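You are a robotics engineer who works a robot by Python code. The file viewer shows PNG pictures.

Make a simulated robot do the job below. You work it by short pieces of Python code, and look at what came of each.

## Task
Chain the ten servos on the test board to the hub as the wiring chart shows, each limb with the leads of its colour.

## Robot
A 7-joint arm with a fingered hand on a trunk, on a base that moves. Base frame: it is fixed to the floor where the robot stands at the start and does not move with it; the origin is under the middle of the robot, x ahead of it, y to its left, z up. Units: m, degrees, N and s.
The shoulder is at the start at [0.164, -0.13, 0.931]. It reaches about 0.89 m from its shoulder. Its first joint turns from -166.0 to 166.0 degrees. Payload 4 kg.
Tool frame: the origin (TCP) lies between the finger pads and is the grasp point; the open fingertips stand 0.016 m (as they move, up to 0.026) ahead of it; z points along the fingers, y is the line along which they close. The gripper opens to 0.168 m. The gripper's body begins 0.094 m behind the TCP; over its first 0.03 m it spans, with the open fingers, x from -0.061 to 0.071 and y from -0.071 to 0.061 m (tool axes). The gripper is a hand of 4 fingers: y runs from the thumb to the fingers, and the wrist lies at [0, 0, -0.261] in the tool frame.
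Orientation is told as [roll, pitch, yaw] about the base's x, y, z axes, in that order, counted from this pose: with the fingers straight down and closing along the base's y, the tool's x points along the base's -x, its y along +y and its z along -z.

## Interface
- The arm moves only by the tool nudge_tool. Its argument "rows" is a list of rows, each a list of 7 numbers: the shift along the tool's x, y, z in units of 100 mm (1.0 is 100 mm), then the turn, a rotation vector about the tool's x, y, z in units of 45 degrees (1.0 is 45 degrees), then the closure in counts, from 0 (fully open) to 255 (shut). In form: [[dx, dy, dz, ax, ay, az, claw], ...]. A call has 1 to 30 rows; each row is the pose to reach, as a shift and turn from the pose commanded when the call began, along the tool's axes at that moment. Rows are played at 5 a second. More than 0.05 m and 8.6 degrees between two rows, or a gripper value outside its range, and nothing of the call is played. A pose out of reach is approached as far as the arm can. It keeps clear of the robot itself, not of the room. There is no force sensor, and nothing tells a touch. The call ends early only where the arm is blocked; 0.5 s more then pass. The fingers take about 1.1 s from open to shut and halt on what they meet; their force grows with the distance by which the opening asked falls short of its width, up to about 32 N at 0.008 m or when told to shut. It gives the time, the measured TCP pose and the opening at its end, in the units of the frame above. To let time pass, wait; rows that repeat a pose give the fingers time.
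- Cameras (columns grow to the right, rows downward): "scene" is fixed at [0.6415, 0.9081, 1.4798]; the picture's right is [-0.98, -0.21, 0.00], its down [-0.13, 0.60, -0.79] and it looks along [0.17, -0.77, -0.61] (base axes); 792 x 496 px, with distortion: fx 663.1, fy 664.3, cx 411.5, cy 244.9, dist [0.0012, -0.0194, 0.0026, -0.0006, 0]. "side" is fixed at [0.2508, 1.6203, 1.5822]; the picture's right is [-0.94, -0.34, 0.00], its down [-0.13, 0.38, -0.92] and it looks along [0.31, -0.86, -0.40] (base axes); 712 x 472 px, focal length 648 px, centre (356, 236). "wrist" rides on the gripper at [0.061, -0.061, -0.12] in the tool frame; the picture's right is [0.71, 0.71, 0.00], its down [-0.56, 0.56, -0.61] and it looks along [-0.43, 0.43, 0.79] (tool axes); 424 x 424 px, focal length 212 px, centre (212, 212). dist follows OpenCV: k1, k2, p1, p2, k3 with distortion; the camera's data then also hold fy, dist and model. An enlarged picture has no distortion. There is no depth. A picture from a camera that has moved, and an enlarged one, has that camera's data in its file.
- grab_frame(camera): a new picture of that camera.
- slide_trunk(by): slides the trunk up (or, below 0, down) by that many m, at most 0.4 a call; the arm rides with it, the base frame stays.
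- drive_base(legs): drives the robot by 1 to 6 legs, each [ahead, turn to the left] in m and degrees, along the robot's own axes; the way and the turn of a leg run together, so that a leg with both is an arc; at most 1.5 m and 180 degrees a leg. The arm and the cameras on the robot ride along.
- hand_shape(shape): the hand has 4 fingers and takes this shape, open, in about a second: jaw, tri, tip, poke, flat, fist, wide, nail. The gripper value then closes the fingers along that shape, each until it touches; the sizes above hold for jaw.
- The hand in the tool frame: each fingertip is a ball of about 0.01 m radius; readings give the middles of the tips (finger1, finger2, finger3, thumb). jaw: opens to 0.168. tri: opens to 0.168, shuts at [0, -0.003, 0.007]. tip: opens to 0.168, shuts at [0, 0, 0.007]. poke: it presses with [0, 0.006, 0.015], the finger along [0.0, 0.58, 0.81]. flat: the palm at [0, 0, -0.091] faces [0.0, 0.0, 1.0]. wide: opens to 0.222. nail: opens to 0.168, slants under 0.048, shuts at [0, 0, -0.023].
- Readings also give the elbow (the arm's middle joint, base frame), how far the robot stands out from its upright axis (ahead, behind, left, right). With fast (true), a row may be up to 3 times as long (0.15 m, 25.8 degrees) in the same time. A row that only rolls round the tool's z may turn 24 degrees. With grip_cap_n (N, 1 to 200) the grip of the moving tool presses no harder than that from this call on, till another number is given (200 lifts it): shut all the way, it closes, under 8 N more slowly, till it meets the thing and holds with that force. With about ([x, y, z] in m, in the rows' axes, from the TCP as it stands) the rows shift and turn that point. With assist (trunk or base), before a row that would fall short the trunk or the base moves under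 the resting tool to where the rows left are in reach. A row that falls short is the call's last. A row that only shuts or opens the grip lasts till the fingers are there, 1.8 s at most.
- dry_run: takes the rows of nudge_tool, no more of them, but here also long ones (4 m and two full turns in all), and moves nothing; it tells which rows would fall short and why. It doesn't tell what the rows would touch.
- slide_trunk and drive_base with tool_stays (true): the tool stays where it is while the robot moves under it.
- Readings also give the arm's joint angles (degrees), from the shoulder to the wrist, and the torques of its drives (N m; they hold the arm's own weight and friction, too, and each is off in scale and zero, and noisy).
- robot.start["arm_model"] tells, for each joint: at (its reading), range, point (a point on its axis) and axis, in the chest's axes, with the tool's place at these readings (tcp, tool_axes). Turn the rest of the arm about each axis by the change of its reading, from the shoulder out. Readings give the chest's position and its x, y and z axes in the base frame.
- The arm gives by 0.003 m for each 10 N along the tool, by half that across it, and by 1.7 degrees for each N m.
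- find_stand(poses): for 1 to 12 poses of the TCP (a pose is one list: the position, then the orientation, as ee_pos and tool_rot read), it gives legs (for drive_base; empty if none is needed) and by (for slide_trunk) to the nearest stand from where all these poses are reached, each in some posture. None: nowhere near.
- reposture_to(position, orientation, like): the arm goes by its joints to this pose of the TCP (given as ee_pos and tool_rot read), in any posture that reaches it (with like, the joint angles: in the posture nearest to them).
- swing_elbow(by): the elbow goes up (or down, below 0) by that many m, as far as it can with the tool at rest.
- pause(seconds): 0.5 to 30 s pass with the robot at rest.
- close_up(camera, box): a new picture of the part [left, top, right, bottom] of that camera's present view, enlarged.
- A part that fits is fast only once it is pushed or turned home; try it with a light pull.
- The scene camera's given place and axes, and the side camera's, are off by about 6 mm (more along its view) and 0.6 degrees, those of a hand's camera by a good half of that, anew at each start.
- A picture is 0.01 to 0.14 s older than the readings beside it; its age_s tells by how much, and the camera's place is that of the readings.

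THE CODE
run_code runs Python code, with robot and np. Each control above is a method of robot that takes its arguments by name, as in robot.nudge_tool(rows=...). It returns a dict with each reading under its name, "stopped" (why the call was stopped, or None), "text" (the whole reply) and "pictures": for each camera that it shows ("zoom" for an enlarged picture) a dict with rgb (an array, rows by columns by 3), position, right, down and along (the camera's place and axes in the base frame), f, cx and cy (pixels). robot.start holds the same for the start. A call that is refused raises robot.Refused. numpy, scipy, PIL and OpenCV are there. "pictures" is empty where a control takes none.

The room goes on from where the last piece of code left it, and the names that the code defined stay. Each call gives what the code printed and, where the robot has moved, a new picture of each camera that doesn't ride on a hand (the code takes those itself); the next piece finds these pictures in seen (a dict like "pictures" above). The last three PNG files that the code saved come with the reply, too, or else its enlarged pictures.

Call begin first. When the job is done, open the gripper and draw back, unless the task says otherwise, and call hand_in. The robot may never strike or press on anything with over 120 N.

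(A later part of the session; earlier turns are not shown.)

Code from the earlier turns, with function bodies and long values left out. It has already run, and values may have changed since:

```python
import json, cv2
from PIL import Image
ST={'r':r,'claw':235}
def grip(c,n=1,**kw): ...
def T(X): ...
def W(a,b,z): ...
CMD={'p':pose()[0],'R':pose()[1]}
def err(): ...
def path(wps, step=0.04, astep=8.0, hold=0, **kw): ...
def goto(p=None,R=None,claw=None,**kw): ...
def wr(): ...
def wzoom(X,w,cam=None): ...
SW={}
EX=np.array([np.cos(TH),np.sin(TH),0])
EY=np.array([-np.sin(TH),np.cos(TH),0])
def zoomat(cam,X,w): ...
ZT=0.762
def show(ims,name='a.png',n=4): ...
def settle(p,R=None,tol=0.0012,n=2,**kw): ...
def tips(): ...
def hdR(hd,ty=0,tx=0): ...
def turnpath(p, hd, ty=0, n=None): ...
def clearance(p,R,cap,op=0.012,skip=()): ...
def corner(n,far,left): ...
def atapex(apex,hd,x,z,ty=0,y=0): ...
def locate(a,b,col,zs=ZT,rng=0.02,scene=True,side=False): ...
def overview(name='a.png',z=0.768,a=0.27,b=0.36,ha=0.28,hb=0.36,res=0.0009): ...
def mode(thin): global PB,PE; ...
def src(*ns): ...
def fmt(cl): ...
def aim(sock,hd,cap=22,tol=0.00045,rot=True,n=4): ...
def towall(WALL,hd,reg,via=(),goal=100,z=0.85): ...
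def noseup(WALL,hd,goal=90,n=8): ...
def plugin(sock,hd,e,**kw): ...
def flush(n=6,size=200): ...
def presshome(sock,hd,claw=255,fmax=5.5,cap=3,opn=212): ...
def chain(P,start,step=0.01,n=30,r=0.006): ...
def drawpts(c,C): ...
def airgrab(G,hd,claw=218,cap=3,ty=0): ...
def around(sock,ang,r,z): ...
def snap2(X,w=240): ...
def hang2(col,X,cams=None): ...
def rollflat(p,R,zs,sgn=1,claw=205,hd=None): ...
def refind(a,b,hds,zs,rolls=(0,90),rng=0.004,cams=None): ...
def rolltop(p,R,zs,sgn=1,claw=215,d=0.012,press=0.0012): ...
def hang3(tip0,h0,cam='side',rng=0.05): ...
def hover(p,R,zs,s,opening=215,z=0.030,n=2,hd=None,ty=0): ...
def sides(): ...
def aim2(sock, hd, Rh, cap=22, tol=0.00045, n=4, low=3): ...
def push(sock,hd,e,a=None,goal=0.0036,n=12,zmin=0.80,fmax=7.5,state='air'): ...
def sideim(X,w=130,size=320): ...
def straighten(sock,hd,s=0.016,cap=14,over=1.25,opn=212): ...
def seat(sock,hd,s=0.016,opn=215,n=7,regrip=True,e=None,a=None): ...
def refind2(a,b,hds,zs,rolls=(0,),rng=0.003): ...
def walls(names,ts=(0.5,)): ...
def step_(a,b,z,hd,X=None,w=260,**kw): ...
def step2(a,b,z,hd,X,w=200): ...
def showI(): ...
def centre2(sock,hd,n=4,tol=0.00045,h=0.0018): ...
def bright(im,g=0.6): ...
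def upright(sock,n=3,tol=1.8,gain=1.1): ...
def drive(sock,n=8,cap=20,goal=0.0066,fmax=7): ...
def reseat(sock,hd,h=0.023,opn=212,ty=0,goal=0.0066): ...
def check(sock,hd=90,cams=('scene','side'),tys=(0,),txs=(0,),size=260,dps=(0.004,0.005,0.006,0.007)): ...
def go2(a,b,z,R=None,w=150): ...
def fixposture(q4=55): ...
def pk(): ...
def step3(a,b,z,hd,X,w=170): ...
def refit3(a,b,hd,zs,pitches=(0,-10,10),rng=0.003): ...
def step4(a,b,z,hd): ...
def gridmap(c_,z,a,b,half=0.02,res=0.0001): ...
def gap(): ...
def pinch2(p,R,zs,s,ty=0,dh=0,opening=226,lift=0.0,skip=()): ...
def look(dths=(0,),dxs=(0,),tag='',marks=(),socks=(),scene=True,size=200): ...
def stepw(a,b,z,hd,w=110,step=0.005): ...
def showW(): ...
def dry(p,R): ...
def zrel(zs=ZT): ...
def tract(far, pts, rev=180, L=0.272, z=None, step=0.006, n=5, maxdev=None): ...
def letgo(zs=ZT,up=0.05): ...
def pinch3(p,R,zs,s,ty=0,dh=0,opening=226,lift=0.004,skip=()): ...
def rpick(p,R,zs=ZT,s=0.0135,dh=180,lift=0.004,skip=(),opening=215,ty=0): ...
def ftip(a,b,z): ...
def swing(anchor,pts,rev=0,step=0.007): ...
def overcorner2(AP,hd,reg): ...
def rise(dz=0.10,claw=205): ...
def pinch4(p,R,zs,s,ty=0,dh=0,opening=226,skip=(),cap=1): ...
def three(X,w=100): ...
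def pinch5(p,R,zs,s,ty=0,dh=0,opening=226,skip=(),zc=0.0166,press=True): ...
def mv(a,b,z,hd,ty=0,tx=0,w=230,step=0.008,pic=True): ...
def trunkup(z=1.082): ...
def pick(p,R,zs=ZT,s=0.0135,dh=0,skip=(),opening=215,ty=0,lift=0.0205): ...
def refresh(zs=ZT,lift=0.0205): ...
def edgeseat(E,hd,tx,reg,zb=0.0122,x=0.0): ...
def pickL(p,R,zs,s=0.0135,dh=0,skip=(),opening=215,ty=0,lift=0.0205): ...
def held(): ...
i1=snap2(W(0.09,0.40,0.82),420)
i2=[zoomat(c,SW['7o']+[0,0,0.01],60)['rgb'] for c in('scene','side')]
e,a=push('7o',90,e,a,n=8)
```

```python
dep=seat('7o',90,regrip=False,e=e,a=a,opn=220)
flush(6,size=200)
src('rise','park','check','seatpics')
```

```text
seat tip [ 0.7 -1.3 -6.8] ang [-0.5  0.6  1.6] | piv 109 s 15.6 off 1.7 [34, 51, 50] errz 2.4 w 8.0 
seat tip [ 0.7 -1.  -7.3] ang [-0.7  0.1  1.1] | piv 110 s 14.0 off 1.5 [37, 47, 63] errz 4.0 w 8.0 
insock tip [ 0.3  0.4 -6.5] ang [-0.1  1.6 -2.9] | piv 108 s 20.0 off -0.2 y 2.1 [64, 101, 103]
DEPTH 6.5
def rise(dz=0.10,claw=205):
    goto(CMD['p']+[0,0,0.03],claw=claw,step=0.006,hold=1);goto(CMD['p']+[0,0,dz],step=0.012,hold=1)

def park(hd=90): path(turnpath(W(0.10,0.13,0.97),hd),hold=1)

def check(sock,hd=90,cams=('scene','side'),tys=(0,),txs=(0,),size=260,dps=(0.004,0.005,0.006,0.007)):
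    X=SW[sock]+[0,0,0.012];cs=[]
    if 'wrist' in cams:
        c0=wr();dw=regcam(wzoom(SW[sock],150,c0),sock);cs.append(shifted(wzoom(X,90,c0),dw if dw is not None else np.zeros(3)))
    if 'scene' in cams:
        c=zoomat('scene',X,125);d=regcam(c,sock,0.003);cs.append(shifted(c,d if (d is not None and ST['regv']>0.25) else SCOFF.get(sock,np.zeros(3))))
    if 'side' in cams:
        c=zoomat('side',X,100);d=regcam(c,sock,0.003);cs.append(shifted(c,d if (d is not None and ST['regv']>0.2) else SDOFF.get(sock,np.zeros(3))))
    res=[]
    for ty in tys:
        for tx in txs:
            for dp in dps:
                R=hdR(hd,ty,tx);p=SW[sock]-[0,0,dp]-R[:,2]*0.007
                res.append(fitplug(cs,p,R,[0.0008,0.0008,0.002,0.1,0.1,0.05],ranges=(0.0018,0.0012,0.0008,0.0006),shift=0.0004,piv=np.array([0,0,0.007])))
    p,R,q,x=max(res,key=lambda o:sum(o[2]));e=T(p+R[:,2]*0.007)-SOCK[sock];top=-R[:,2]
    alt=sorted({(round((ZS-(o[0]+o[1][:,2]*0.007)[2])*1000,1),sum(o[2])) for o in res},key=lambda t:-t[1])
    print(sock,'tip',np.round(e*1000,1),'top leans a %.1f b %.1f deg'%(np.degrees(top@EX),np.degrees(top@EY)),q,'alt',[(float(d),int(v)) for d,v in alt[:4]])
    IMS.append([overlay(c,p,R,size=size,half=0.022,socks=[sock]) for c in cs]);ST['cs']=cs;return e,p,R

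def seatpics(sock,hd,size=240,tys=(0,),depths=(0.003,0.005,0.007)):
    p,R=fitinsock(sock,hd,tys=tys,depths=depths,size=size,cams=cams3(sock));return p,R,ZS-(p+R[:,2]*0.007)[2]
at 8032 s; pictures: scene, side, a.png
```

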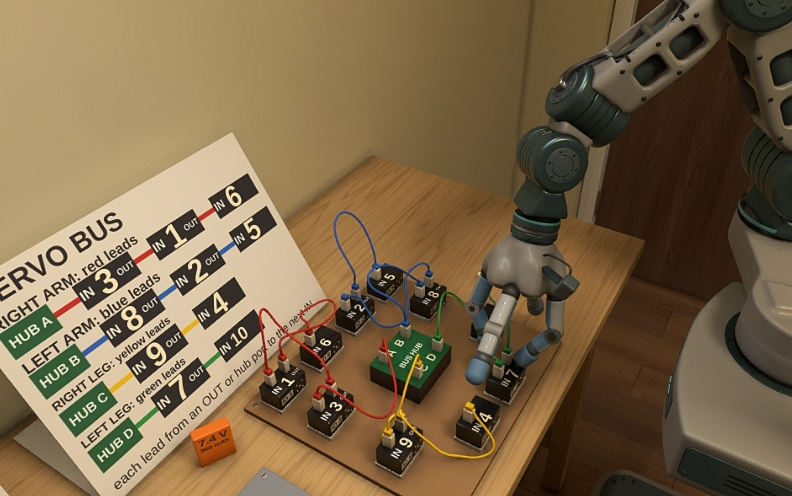

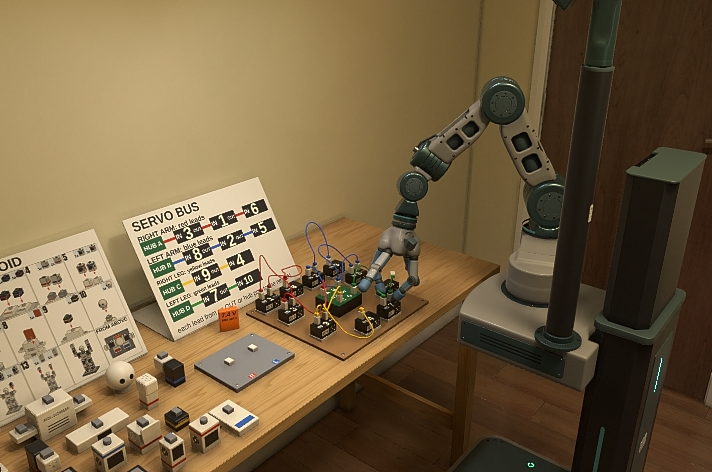

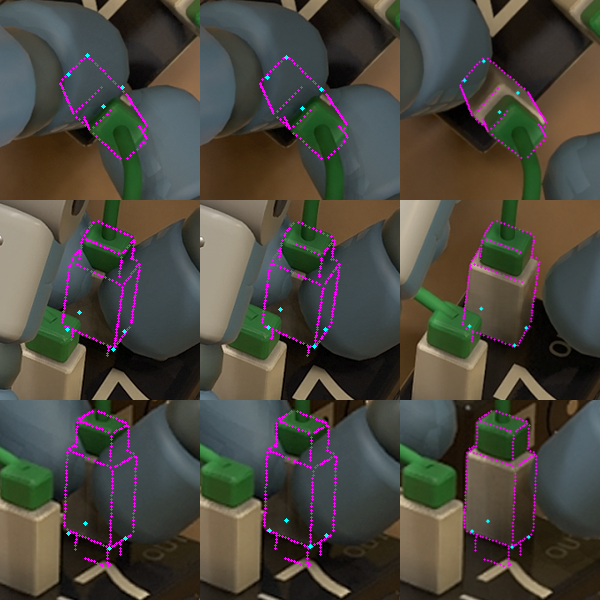

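```python
I=[];X=W(0.12,0.37,0.83)
I.append(snap2(X,300))
goto(CMD['p']+[0,0,0.025],claw=205,step=0.005,hold=1);I.append(snap2(X,300))
goto(CMD['p']+[0,0,0.035],step=0.007,hold=1);I.append(snap2(X,300))
showI();Image.fromarray(wr()['rgb']).resize((640,640)).save('b.png')
```

```text
at 8034 s; pictures: scene, side, a.png, b.png
```

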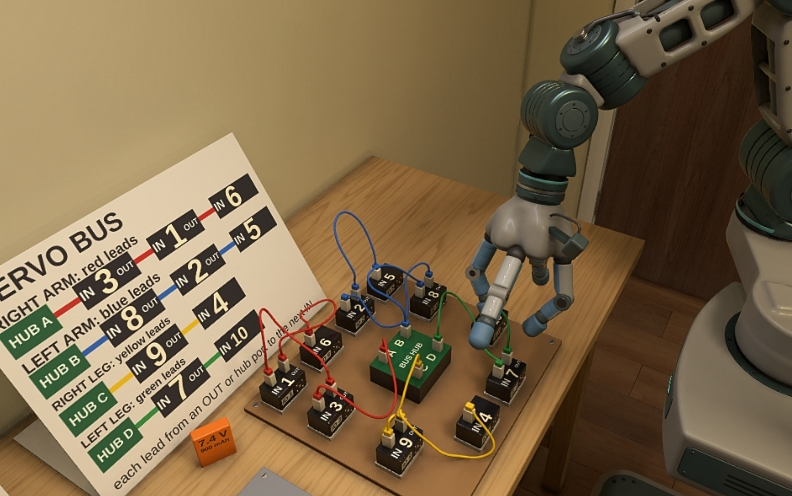

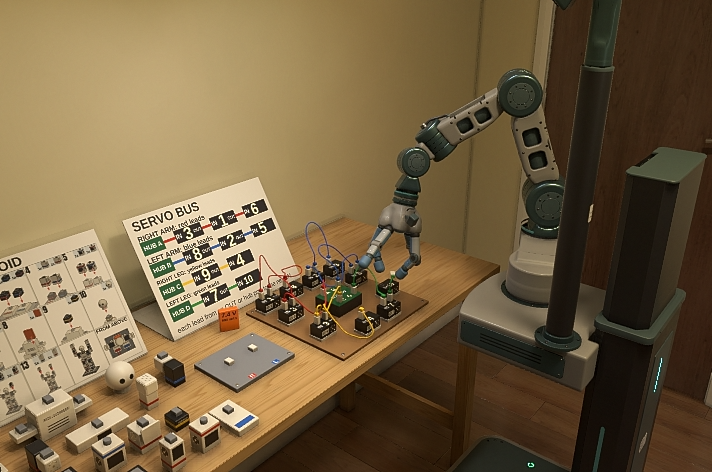

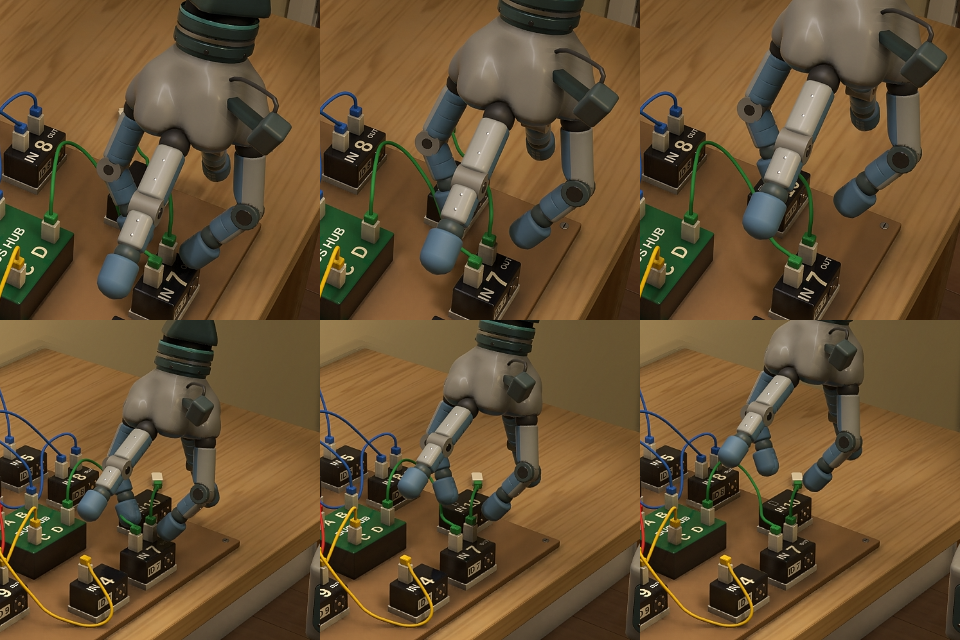

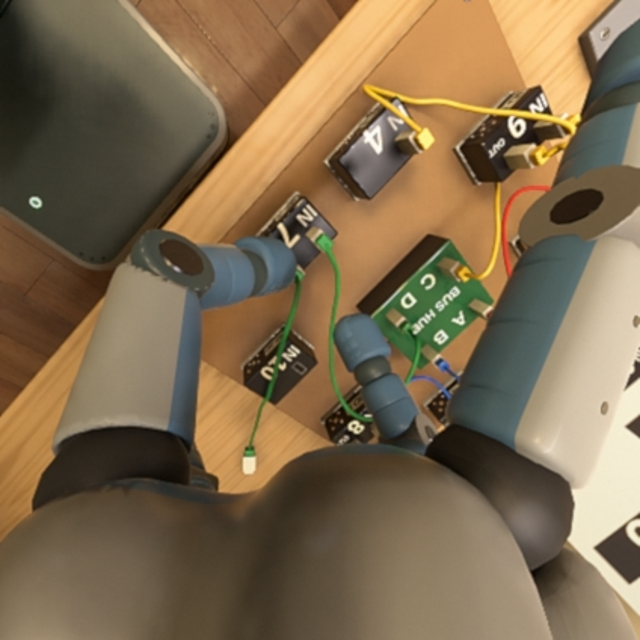

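```python
goto(CMD['p']+[0,0,0.06],hdR(90),step=0.012,astep=4,hold=1);ST['hd']=90
path(turnpath(W(0.03,0.12,0.99),90),hold=1)
for s in ('7o','7i','4i'): check(s)
flush(3,size=240);overview('b.png',a=0.2,b=0.36,ha=0.2,hb=0.22,res=0.0005)
```

```text
7o tip [ 0.4  0.1 -6.4] top leans a -0.4 b -0.0 deg [117, 105] alt [(6.4, 222), (6.6, 222), (6.4, 219), (6.5, 217)]
7i tip [-0.3  0.4 -6.6] top leans a 0.1 b -0.5 deg [131, 108] alt [(6.6, 239), (6.7, 239), (6.8, 238)]
4i tip [-0.2  0.3 -6.7] top leans a -0.0 b -0.6 deg [134, 109] alt [(6.7, 243), (6.6, 242), (6.8, 242), (6.9, 241)]
at 8039 s; pictures: scene, side, a.png, b.png
```

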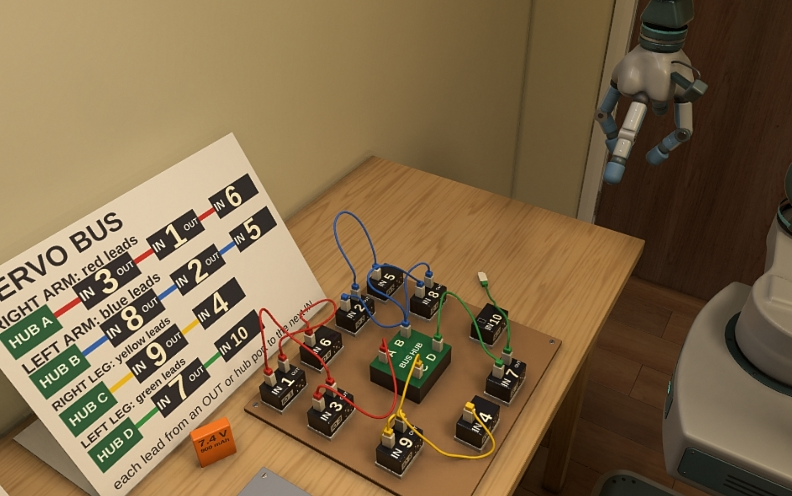

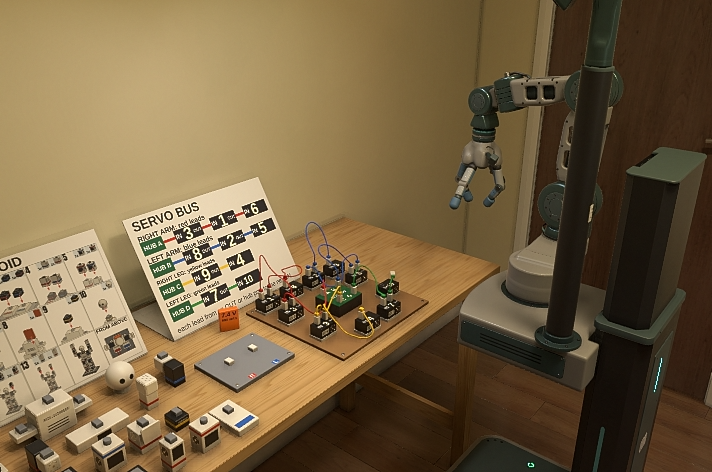

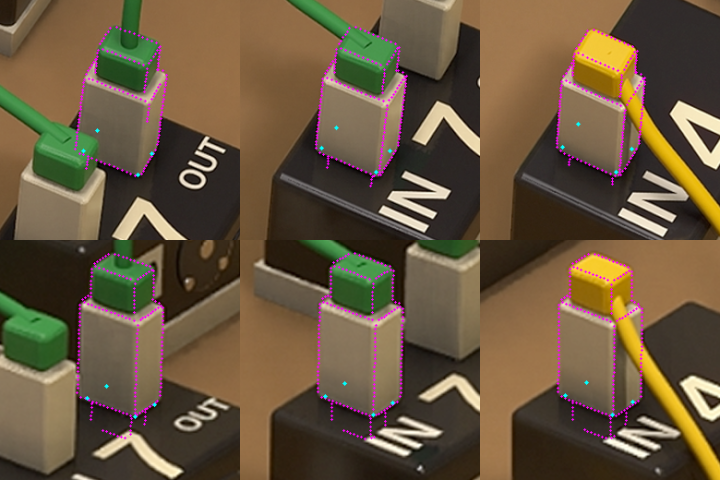

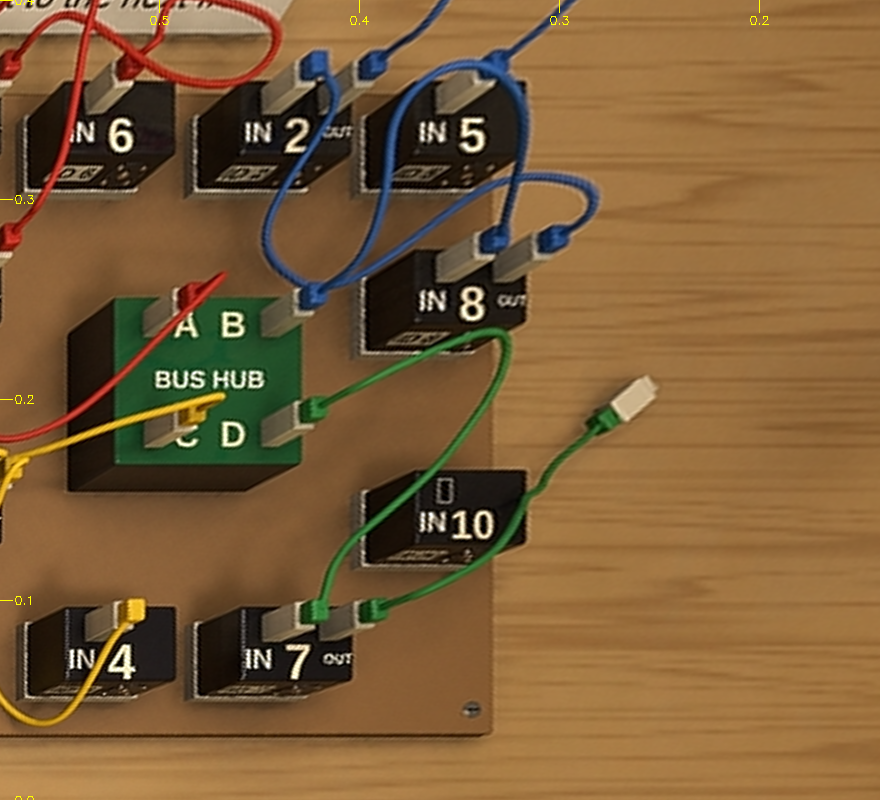

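```python
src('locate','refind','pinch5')
path(turnpath(W(0.19,0.22,0.93),178),hold=1)
settle(W(0.205,0.255,0.86),hdR(178),claw=200,tol=0.002)
mode(False);p,R,ims=locate(0.2,0.263,'green',zs=ZT,rng=0.015,side=True);show(ims,'b.png')
```

```text
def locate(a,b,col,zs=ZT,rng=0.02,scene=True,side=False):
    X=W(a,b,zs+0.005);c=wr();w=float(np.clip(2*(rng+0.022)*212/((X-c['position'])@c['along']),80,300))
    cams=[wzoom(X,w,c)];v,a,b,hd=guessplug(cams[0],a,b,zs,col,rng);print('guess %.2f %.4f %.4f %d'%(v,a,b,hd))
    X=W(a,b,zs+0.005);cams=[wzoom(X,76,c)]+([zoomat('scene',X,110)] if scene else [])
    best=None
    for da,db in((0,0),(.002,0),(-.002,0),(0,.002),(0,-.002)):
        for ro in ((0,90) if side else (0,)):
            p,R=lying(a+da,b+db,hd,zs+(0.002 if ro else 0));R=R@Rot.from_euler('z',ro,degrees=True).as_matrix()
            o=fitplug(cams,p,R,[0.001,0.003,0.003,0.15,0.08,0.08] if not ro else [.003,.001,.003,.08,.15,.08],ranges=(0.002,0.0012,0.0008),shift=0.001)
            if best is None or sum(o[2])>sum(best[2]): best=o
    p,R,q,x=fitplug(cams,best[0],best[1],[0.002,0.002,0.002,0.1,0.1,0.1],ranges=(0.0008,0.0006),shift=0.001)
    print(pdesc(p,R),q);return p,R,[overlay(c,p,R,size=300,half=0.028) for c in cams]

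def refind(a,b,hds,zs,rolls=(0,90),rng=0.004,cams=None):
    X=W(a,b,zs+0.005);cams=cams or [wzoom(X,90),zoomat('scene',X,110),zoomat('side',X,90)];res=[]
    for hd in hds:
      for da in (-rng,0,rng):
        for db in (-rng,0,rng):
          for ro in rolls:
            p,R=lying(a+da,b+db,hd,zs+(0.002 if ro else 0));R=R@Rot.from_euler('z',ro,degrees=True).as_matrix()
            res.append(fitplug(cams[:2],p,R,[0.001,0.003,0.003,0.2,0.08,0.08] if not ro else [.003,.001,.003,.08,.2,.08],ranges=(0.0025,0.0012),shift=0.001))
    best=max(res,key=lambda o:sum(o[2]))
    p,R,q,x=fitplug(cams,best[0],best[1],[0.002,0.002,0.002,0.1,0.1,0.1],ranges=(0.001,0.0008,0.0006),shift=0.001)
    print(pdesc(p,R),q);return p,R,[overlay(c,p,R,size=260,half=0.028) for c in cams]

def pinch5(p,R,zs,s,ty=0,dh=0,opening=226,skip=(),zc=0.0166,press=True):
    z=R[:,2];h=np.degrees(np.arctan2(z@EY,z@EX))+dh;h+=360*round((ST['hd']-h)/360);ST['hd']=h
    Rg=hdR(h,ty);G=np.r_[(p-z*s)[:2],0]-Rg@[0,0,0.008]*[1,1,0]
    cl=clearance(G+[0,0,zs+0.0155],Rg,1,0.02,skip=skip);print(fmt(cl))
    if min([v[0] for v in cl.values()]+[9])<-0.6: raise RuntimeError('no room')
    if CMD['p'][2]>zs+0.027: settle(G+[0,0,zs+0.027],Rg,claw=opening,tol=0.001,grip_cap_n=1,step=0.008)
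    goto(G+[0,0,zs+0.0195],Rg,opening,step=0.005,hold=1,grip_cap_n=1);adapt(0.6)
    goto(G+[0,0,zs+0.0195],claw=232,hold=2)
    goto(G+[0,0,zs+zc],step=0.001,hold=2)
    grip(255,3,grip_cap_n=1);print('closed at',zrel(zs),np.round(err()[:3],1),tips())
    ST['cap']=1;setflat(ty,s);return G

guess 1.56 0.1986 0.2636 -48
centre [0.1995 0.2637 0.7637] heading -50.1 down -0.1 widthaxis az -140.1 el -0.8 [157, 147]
at 8043 s; pictures: scene, side, b.png
```

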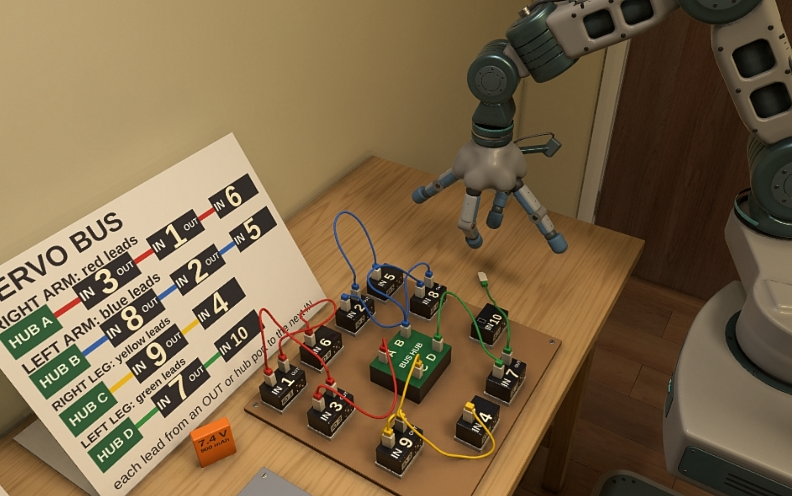

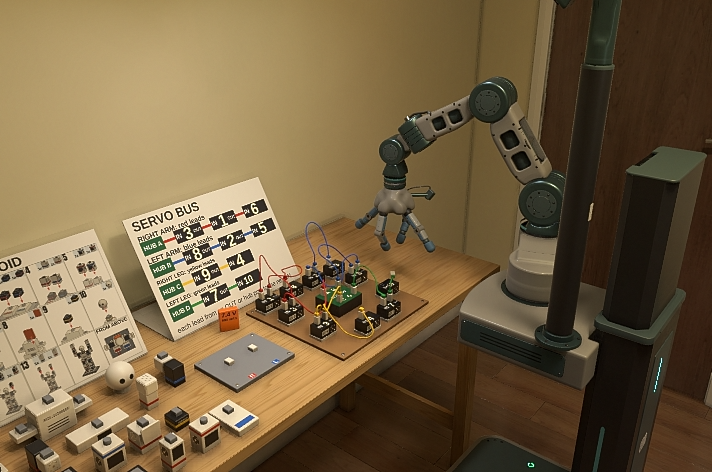

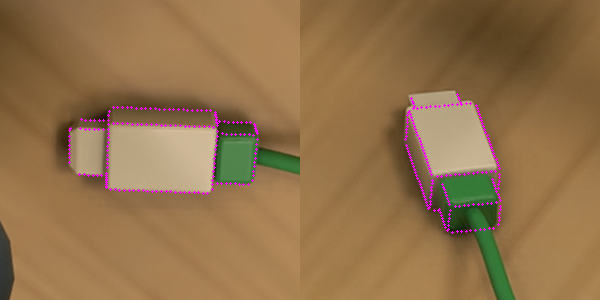

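```python
I=[];X=W(0.195,0.265,0.77)
settle(W(0.236,0.2605,ZT+0.05),hdR(178),claw=250,grip_cap_n=1,step=0.01)
grip(250,3,grip_cap_n=1);print(tips())
settle(W(0.236,0.2605,ZT+0.024),hdR(178),step=0.006,tol=0.0008)
goto(W(0.236,0.2605,ZT+0.0175),hdR(178),step=0.002,hold=1);print(zrel(ZT),np.round(err()[:3],1))
for a_ in (0.220,0.210,0.200):
    goto(W(a_,0.2605,ZT+0.0175),hdR(178),step=0.003,hold=1);I.append([cv2.resize(wzoom(X,150)['rgb'],(320,320)),snap2(X,130)[0]])
showI()
```

```text
w 2.0 side x 125 z -13.4 | f2 [ 0.6 11.4  6.7] th [  0.5 -11.3   7.1]
17.0 [-0.7 -1.8 -0.5]
at 8052 s; pictures: scene, side, a.png
```

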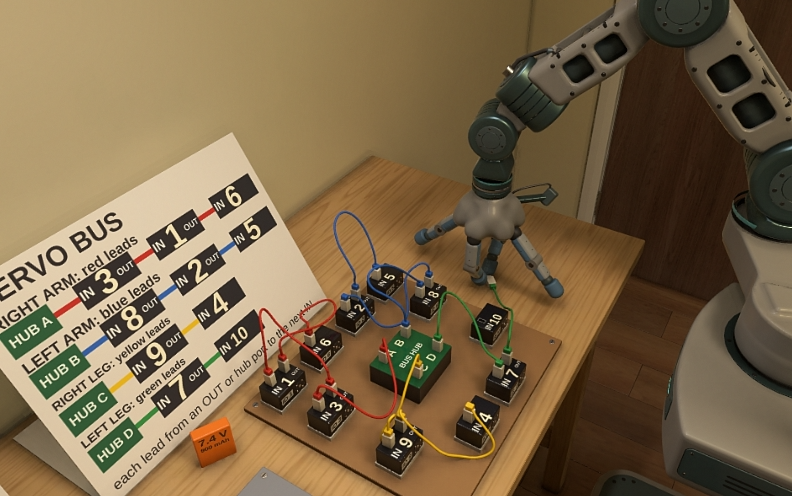

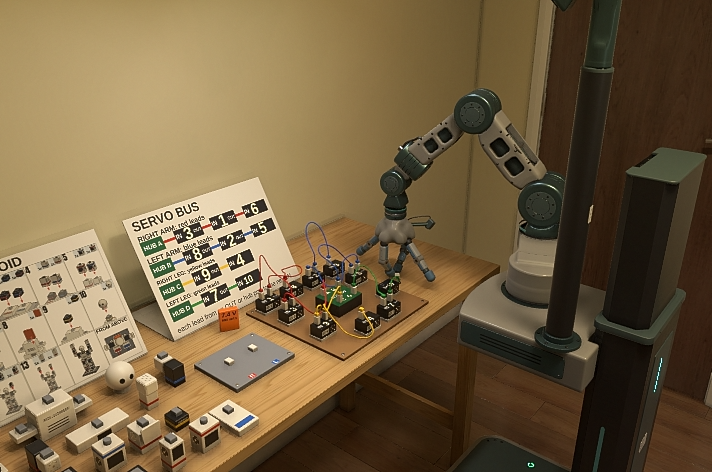

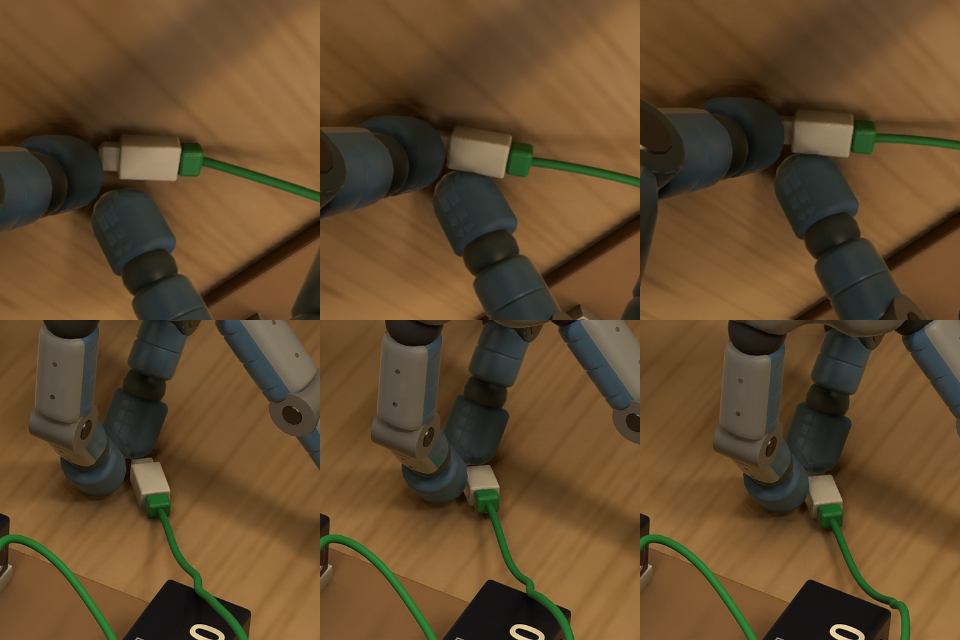

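```python
goto(W(0.215,0.255,ZT+0.019),hdR(178),step=0.004,hold=1)
goto(W(0.215,0.255,ZT+0.06),hdR(178),step=0.01,hold=1)
p,R,ims=locate(0.182,0.268,'green',zs=ZT,rng=0.015,side=True);show(ims,'b.png')
overview('a.png',a=0.15,b=0.35,ha=0.13,hb=0.16,res=0.0004)
```

```text
guess 1.57 0.1838 0.2622 -48
centre [0.1847 0.2622 0.7648] heading -45.4 down 2.1 widthaxis az -135.4 el -0.0 [146, 134]
at 8055 s; pictures: scene, side, b.png, a.png
```

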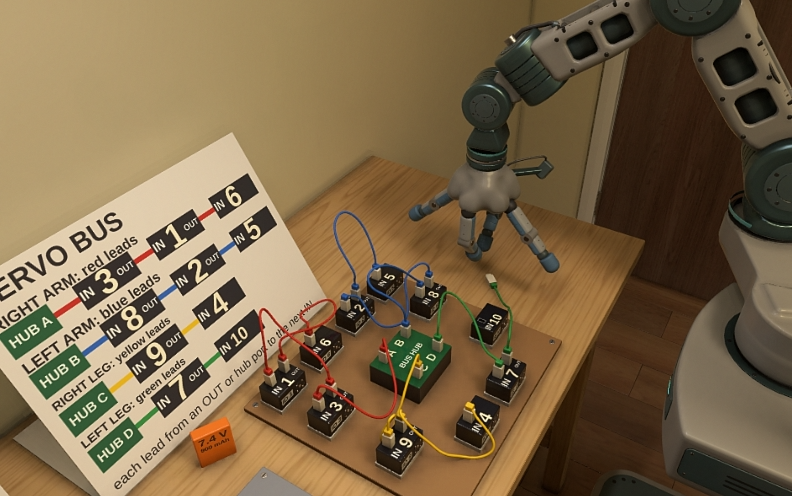

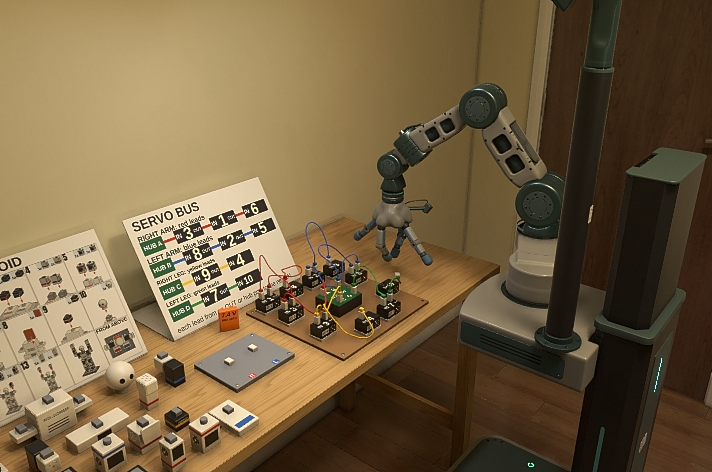

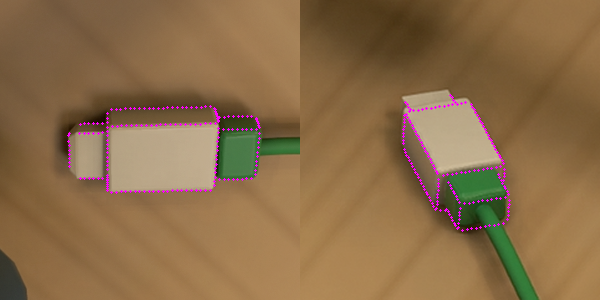

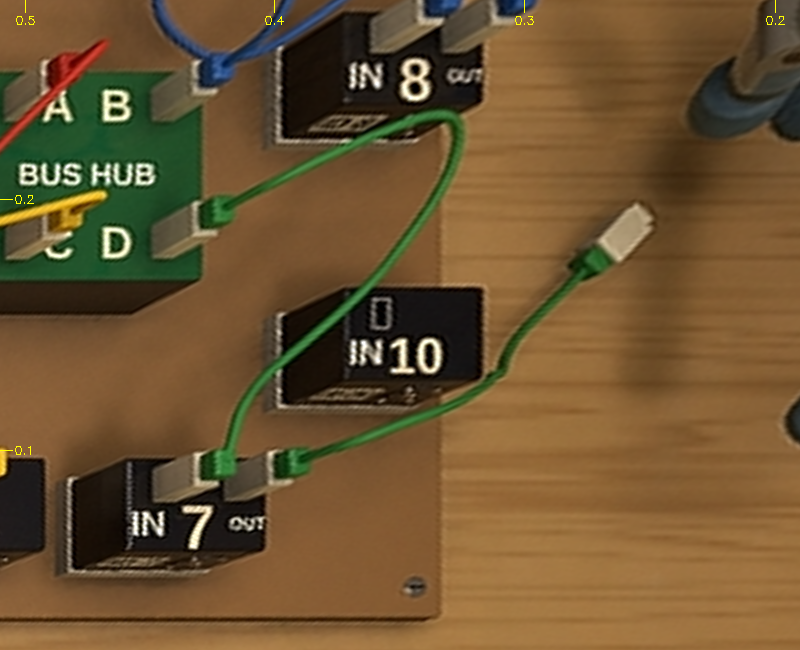

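```python
r=ST['r'];print(ST['hd'],r["joints allow a turn about the tool's z of"],r['joint angles'],r['elbow'],T(r['elbow']),r['robot x, y, heading'])
print(robot.start['arm_model'] if len(str(robot.start['arm_model']))<2500 else '')
for hd in (-45,-38,-32):
    G=W(0.182,0.265,ZT+0.0155);print(hd,fmt(clearance(G,hdR(hd),1,0.02)))
AP2=corner('s10',1,0)
for hd in (-45,-40,-35,-30):
    print(hd,[fmt(clearance(*atapex(AP2,hd,x,z),c)) for x,z,c in((-0.004,0.018,1),(-0.008,0.012,3),(-0.009,0.004,3))])
```

```text
178 [250.0, -90.0] [64.8, -76.5, 30.7, 104.0, 0.4, 45.1, -76.2] [0.4879, 0.0734, 1.2588] [-0.0092  0.207   1.2588] [0.2516, 0.2845, -19.3]
{'at': [51.38, -19.69, -7.83, 97.95, -3.52, 89.88, -118.17], 'range': [[-164.0, 164.0], [-135.0, 135.0], [-84.0, 118.0], [2.0, 147.0], [-84.0, 84.0], [-115.0, 115.0], [-172.0, 172.0]], 'point': [[0.06, 0.0, -0.1597], [0.1636, -0.1297, -0.0797], [0.1636, -0.1297, 0.0001], [0.1635, -0.1296, 0.2648], [0.3436, -0.2407, 0.3003], [0.4096, -0.2761, 0.3001], [0.4096, -0.2761, 0.2301]], 'axis': [[0.0, 0.0, -1.0], [0.0, 0.0, -1.0], [0.5253, 0.8509, 0.0], [0.5253, 0.8509, 0.0], [-0.0018, 0.0011, -1.0], [0.4721, 0.8815, 0.0001], [0.0001, 0.0001, -1.0]], 'slides': [False, False, False, False, False, False, False], 'tcp': [0.4096, -0.2761, 0.0394], 'tool_axes': [[-1.0, 0.0, -0.0001], [0.0, 1.0, 0.0001], [0.0001, 0.0001, -1.0]]}
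-45 {'rear': (1.5, 's10'), 'front': (15.8, 'table')}
-38 {'rear': (7.8, 'board'), 'front': (15.8, 'table')}
-32 {'rear': (7.8, 'board'), 'front': (15.8, 'table')}
-45 [{'rear': (-1.6, 'plug7o'), 'pinch': (9.1, 's10')}, {'rear': (8.3, 'plug7o'), 'pinch': (8.0, 's10')}, {'rear': (3.5, 's7'), 'pinch': (6.6, 's10')}]
-40 [{'rear': (6.9, 'plug7o'), 'pinch': (8.5, 's10')}, {'rear': (13.0, 's7'), 'pinch': (7.4, 's10')}, {'rear': (9.1, 's7'), 'pinch': (6.0, 's10')}]
-35 [{'rear': (16.5, 'plug7o'), 'pinch': (7.7, 's10')}, {'rear': (18.5, 's7'), 'pinch': (6.6, 's10')}, {'rear': (15.5, 's7'), 'pinch': (5.2, 's10')}]
-30 [{'rear': (26.5, 'plug7o'), 'pinch': (7.0, 's10')}, {'rear': (25.0, 's7'), 'pinch': (5.8, 's10')}, {'rear': (22.6, 's7'), 'pinch': (4.3, 's10')}]
at 8055 s; pictures: none, as the robot has not moved
```

```python
def uu(h): return np.array([np.cos(np.radians(h)),np.sin(np.radians(h))])
Bc=np.array([0.1847,0.2622])-0.0155*uu(-45)
def f2at(h,gap=0.0,hd=200):
    c=Bc+0.0235*uu(h)+(0.0164+gap)*uu(h+90);t=c-0.0114*uu(hd-90);return t
I=[];X=W(0.18,0.262,0.77)
t=f2at(315,0.008);print(t,fmt(clearance(W(t[0],t[1],ZT+0.0175),hdR(200),0,0.002)))
settle(W(t[0],t[1],ZT+0.05),hdR(200),step=0.008);ST['hd']=200
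settle(W(t[0],t[1],ZT+0.024),hdR(200),step=0.006,tol=0.0008)
goto(W(t[0],t[1],ZT+0.0175),hdR(200),step=0.002,hold=1)
for h,hd in ((312,200),(298,196),(284,188),(270,180)):
    t=f2at(h,0,hd);goto(W(t[0],t[1],ZT+0.0175),hdR(hd),step=0.002,astep=2,hold=1);ST['hd']=hd
    I.append([cv2.resize(wzoom(X,150)['rgb'],(320,320)),snap2(X,130)[0]])
showI()
```

```text
[0.2115 0.2631] {'rear': (19.6, 'board'), 'front': (20.5, 'table')}
at 8065 s; pictures: scene, side, a.png
```

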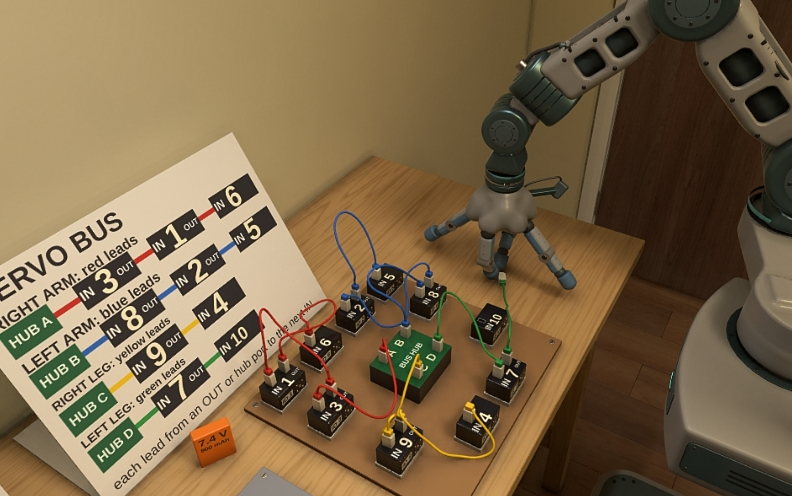

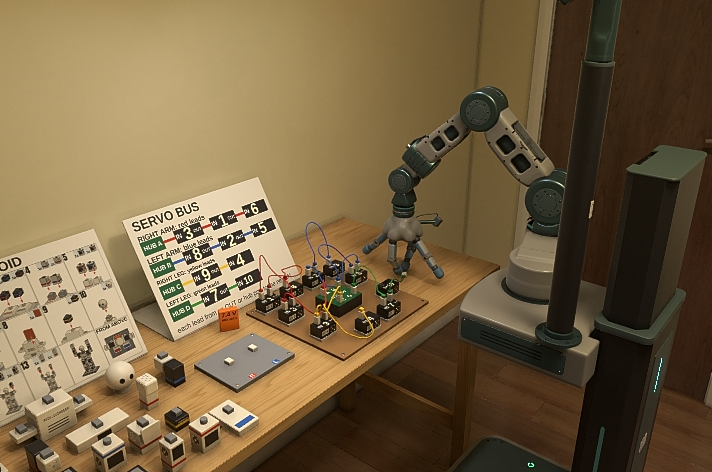

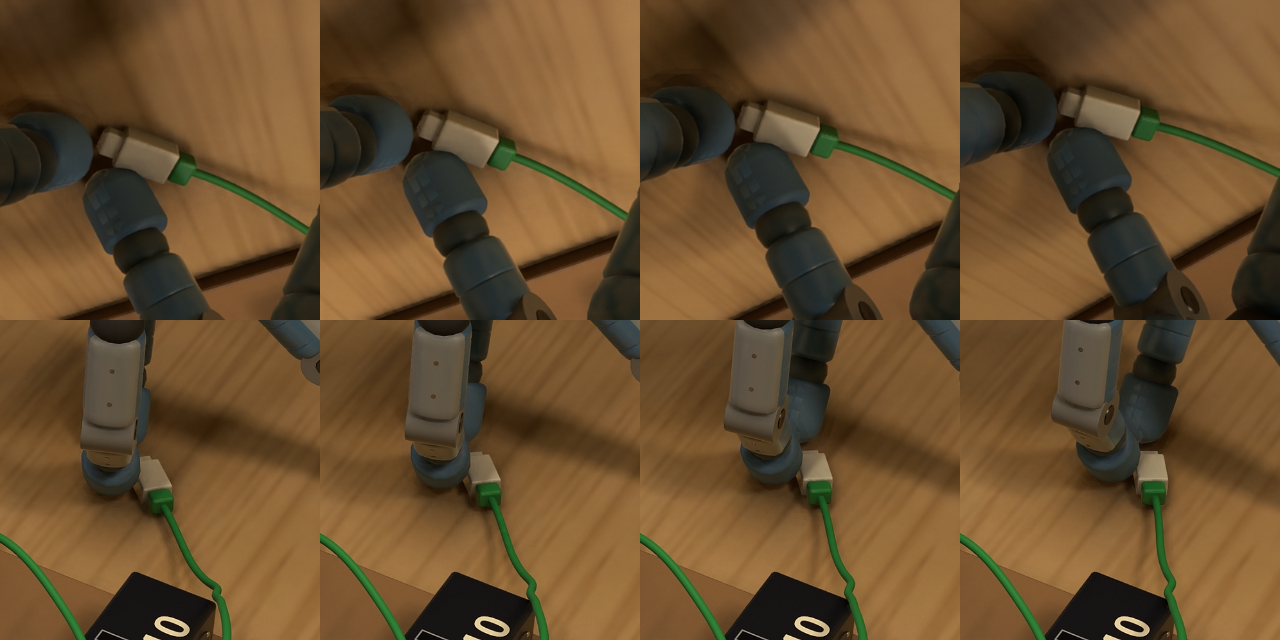

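```python
def hdof(R): return np.degrees(np.arctan2(R[:,2]@EY,R[:,2]@EX))%360
c=np.array([0.168,0.254]);h=293;ims=[]
for k in range(5):
    p,R,im=refind(c[0],c[1],(h,h-8),ZT,rolls=(0,),rng=0.004,cams=[wzoom(W(c[0],c[1],0.767),90),zoomat('scene',W(c[0],c[1],0.767),110)]);ims+=im
    c=T(p-R[:,2]*0.00975)[:2];h=hdof(R)
    if h<268 or c[0]<0.10 or k==4: break
    f=c+0.008*uu(h)+(0.0164-0.014)*uu(h+90);t=f-0.0114*uu(ST['hd']-90);hd=min(ST['hd'],h-105)
    t=f-0.0114*uu(hd-90)
    goto(W(t[0],t[1],ZT+0.0175),hdR(hd),step=0.002,astep=2,hold=1);ST['hd']=hd
    c=c-0.013*uu(h+90);h-=6
show(ims[0::2]+ims[1::2],n=len(ims)//2)
```

```text
centre [0.1718 0.2464 0.7648] heading -60.2 down 6.4 widthaxis az -150.4 el -2.0 [136, 91]
centre [0.1605 0.2414 0.7649] heading -67.9 down 6.7 widthaxis az -158.1 el -2.0 [132, 94]
centre [0.1469 0.2364 0.7662] heading -73.4 down 3.7 widthaxis az -163.5 el -1.9 [148, 77]
centre [0.1334 0.2333 0.7644] heading -78.8 down 2.6 widthaxis az -168.8 el -0.5 [159, 112]
centre [0.1213 0.2317 0.7648] heading -83.6 down 2.9 widthaxis az -173.6 el -1.4 [162, 106]
at 8073 s; pictures: scene, side, a.png
```

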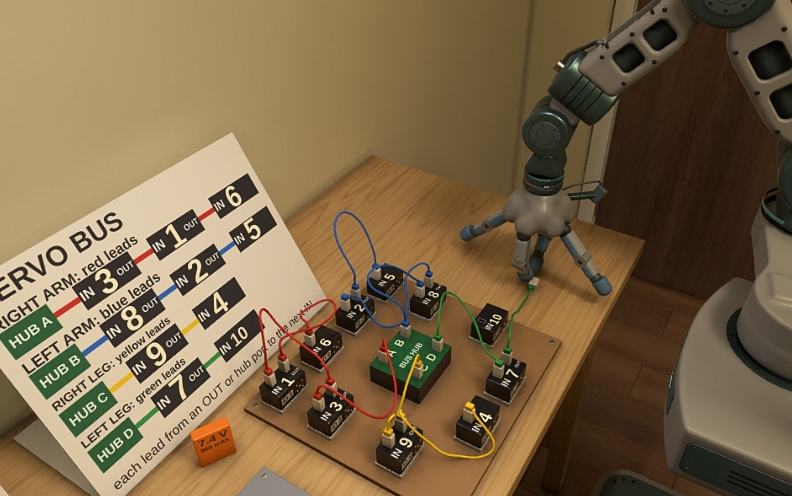

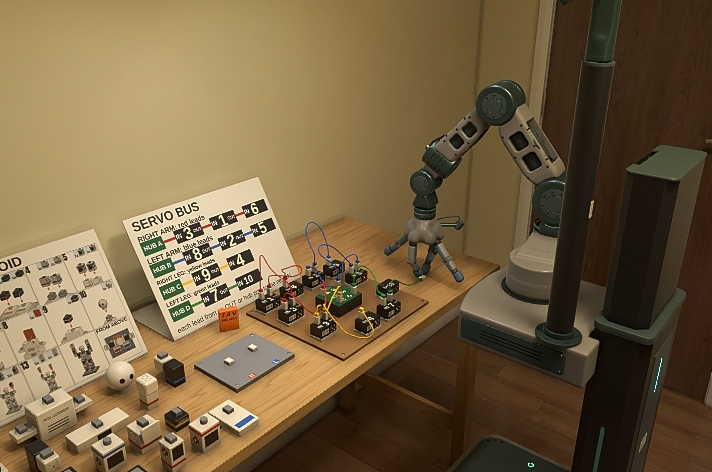

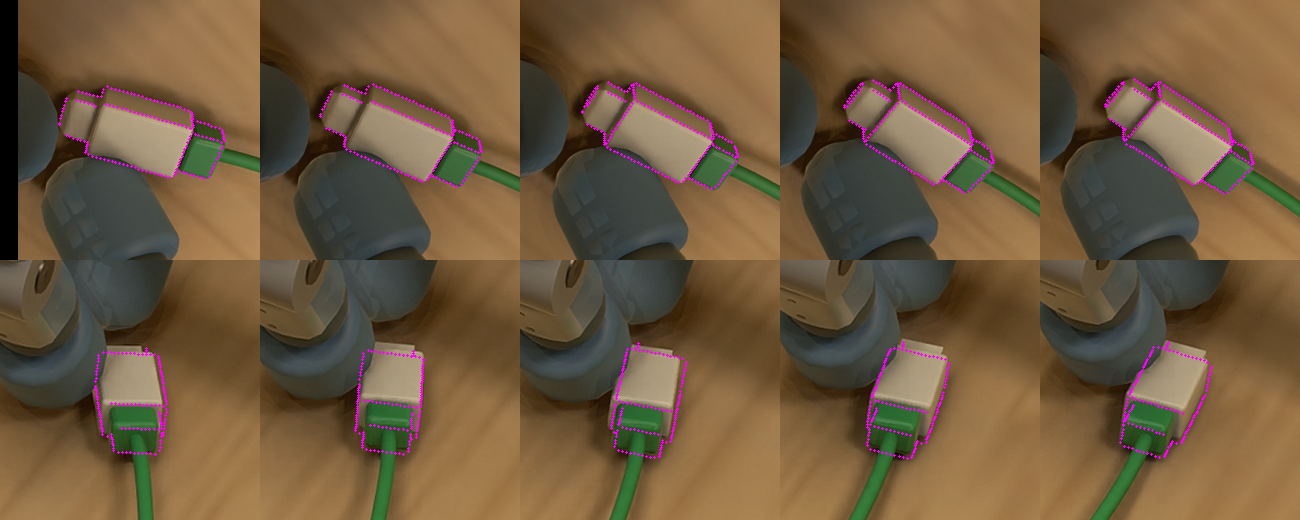

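```python
print(ST['hd'],ST['r']["joints allow a turn about the tool's z of"])
ims=[]
for k in range(5):
    f=c+0.004*uu(h)+(0.0164-0.013)*uu(h+90);hd=min(ST['hd'],h-105)
    t=f-0.0114*uu(hd-90)
    goto(W(t[0],t[1],ZT+0.0175),hdR(hd),step=0.002,astep=2,hold=1);ST['hd']=hd
    c=c-0.012*uu(h+90);h-=4
    p,R,im=refind(c[0],c[1],(h,),ZT,rolls=(0,),rng=0.004,cams=[wzoom(W(c[0],c[1],0.767),90),zoomat('scene',W(c[0],c[1],0.767),110)]);ims+=im
    c=T(p-R[:,2]*0.00975)[:2];h=hdof(R);g=c-0.004*uu(h)
    cl=clearance(W(g[0],g[1],ZT+0.0155),hdR(h),1,0.02);lim=ST['hd']-ST['r']["joints allow a turn about the tool's z of"][1];print('   ',fmt(cl),'limit %.0f'%lim)
    if cl['rear'][0]>4 and h<lim-2: break
show(ims[0::2]+ims[1::2],n=len(ims)//2)
```

```text
176.21346480415787 [250.0, -90.0]
centre [0.1093 0.2353 0.7641] heading -90.1 down -0.3 widthaxis az 179.9 el -2.0 [162, 137]
    {'rear': (-7.7, 's10'), 'front': (15.8, 'table')} limit 271
centre [0.0975 0.2366 0.7639] heading -99.6 down -0.3 widthaxis az 170.5 el -2.4 [158, 129]
    {'rear': (-15.9, 's10'), 'front': (15.8, 'table')} limit 265
centre [0.0854 0.2368 0.7645] heading -102.8 down -0.1 widthaxis az 167.2 el -2.3 [138, 124]
    {'rear': (-10.6, 's10'), 'front': (15.8, 'table')} limit 265
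centre [0.0738 0.2359 0.7644] heading -106.5 down -0.0 widthaxis az 163.5 el -2.3 [149, 134]
    {'rear': (-6.9, 's10'), 'front': (15.8, 'table')} limit 272
centre [0.0616 0.237  0.7643] heading -108.6 down 0.2 widthaxis az 161.4 el -1.9 [146, 109]
    {'rear': (1.0, 's10'), 'front': (15.8, 'table')} limit 268
at 8082 s; pictures: scene, side, a.png
```

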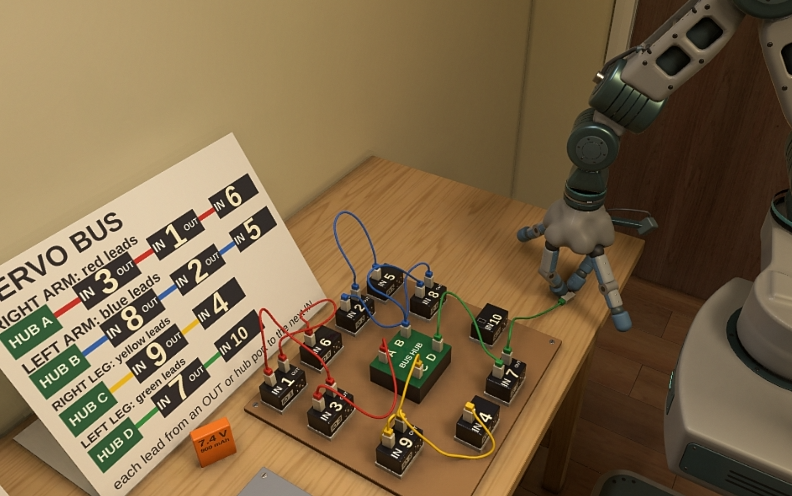

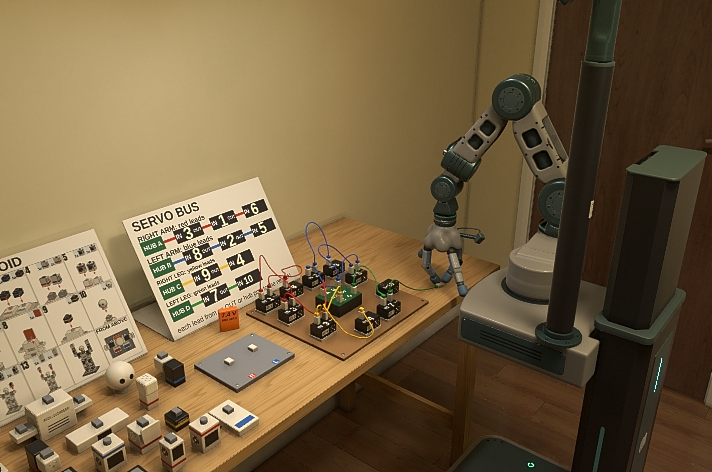

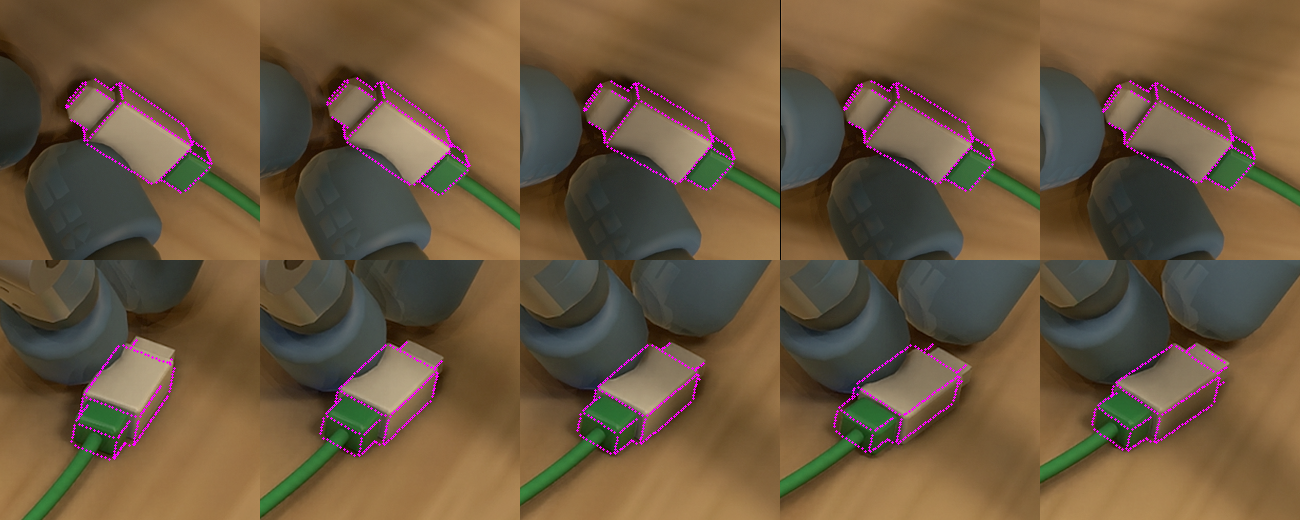

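```python
hd=ST['hd']
f=c-0.003*uu(h)+(0.0164+0.003)*uu(h+90);t=f-0.0114*uu(hd-90)+0.004*uu(h+90)
goto(W(t[0],t[1],ZT+0.0175),hdR(hd),step=0.002,hold=1)
f=c-0.003*uu(h)+(0.0164-0.008)*uu(h+90);t=f-0.0114*uu(hd-90)
goto(W(t[0],t[1],ZT+0.0175),hdR(hd),step=0.002,hold=1)
t=t+0.012*uu(h+90);goto(W(t[0],t[1],ZT+0.019),hdR(hd),step=0.003,hold=1);goto(W(t[0],t[1],ZT+0.07),hdR(hd),step=0.01,hold=1)
p,R,ims=locate(0.055,0.24,'green',zs=ZT,rng=0.015,side=True);show(ims,'b.png')
c=T(p-R[:,2]*0.00975)[:2];h=hdof(R);g=c-0.004*uu(h);print(fmt(clearance(W(g[0],g[1],ZT+0.0155),hdR(h),1,0.02)))
overview('a.png',a=0.12,b=0.35,ha=0.13,hb=0.16,res=0.0004)
```

```text
guess 1.54 0.0552 0.2398 -108
centre [0.0551 0.2393 0.7651] heading -110.8 down 0.8 widthaxis az 159.2 el -1.9 [128, 131]
{'rear': (3.3, 's10'), 'front': (15.8, 'table')}
at 8088 s; pictures: scene, side, b.png, a.png
```

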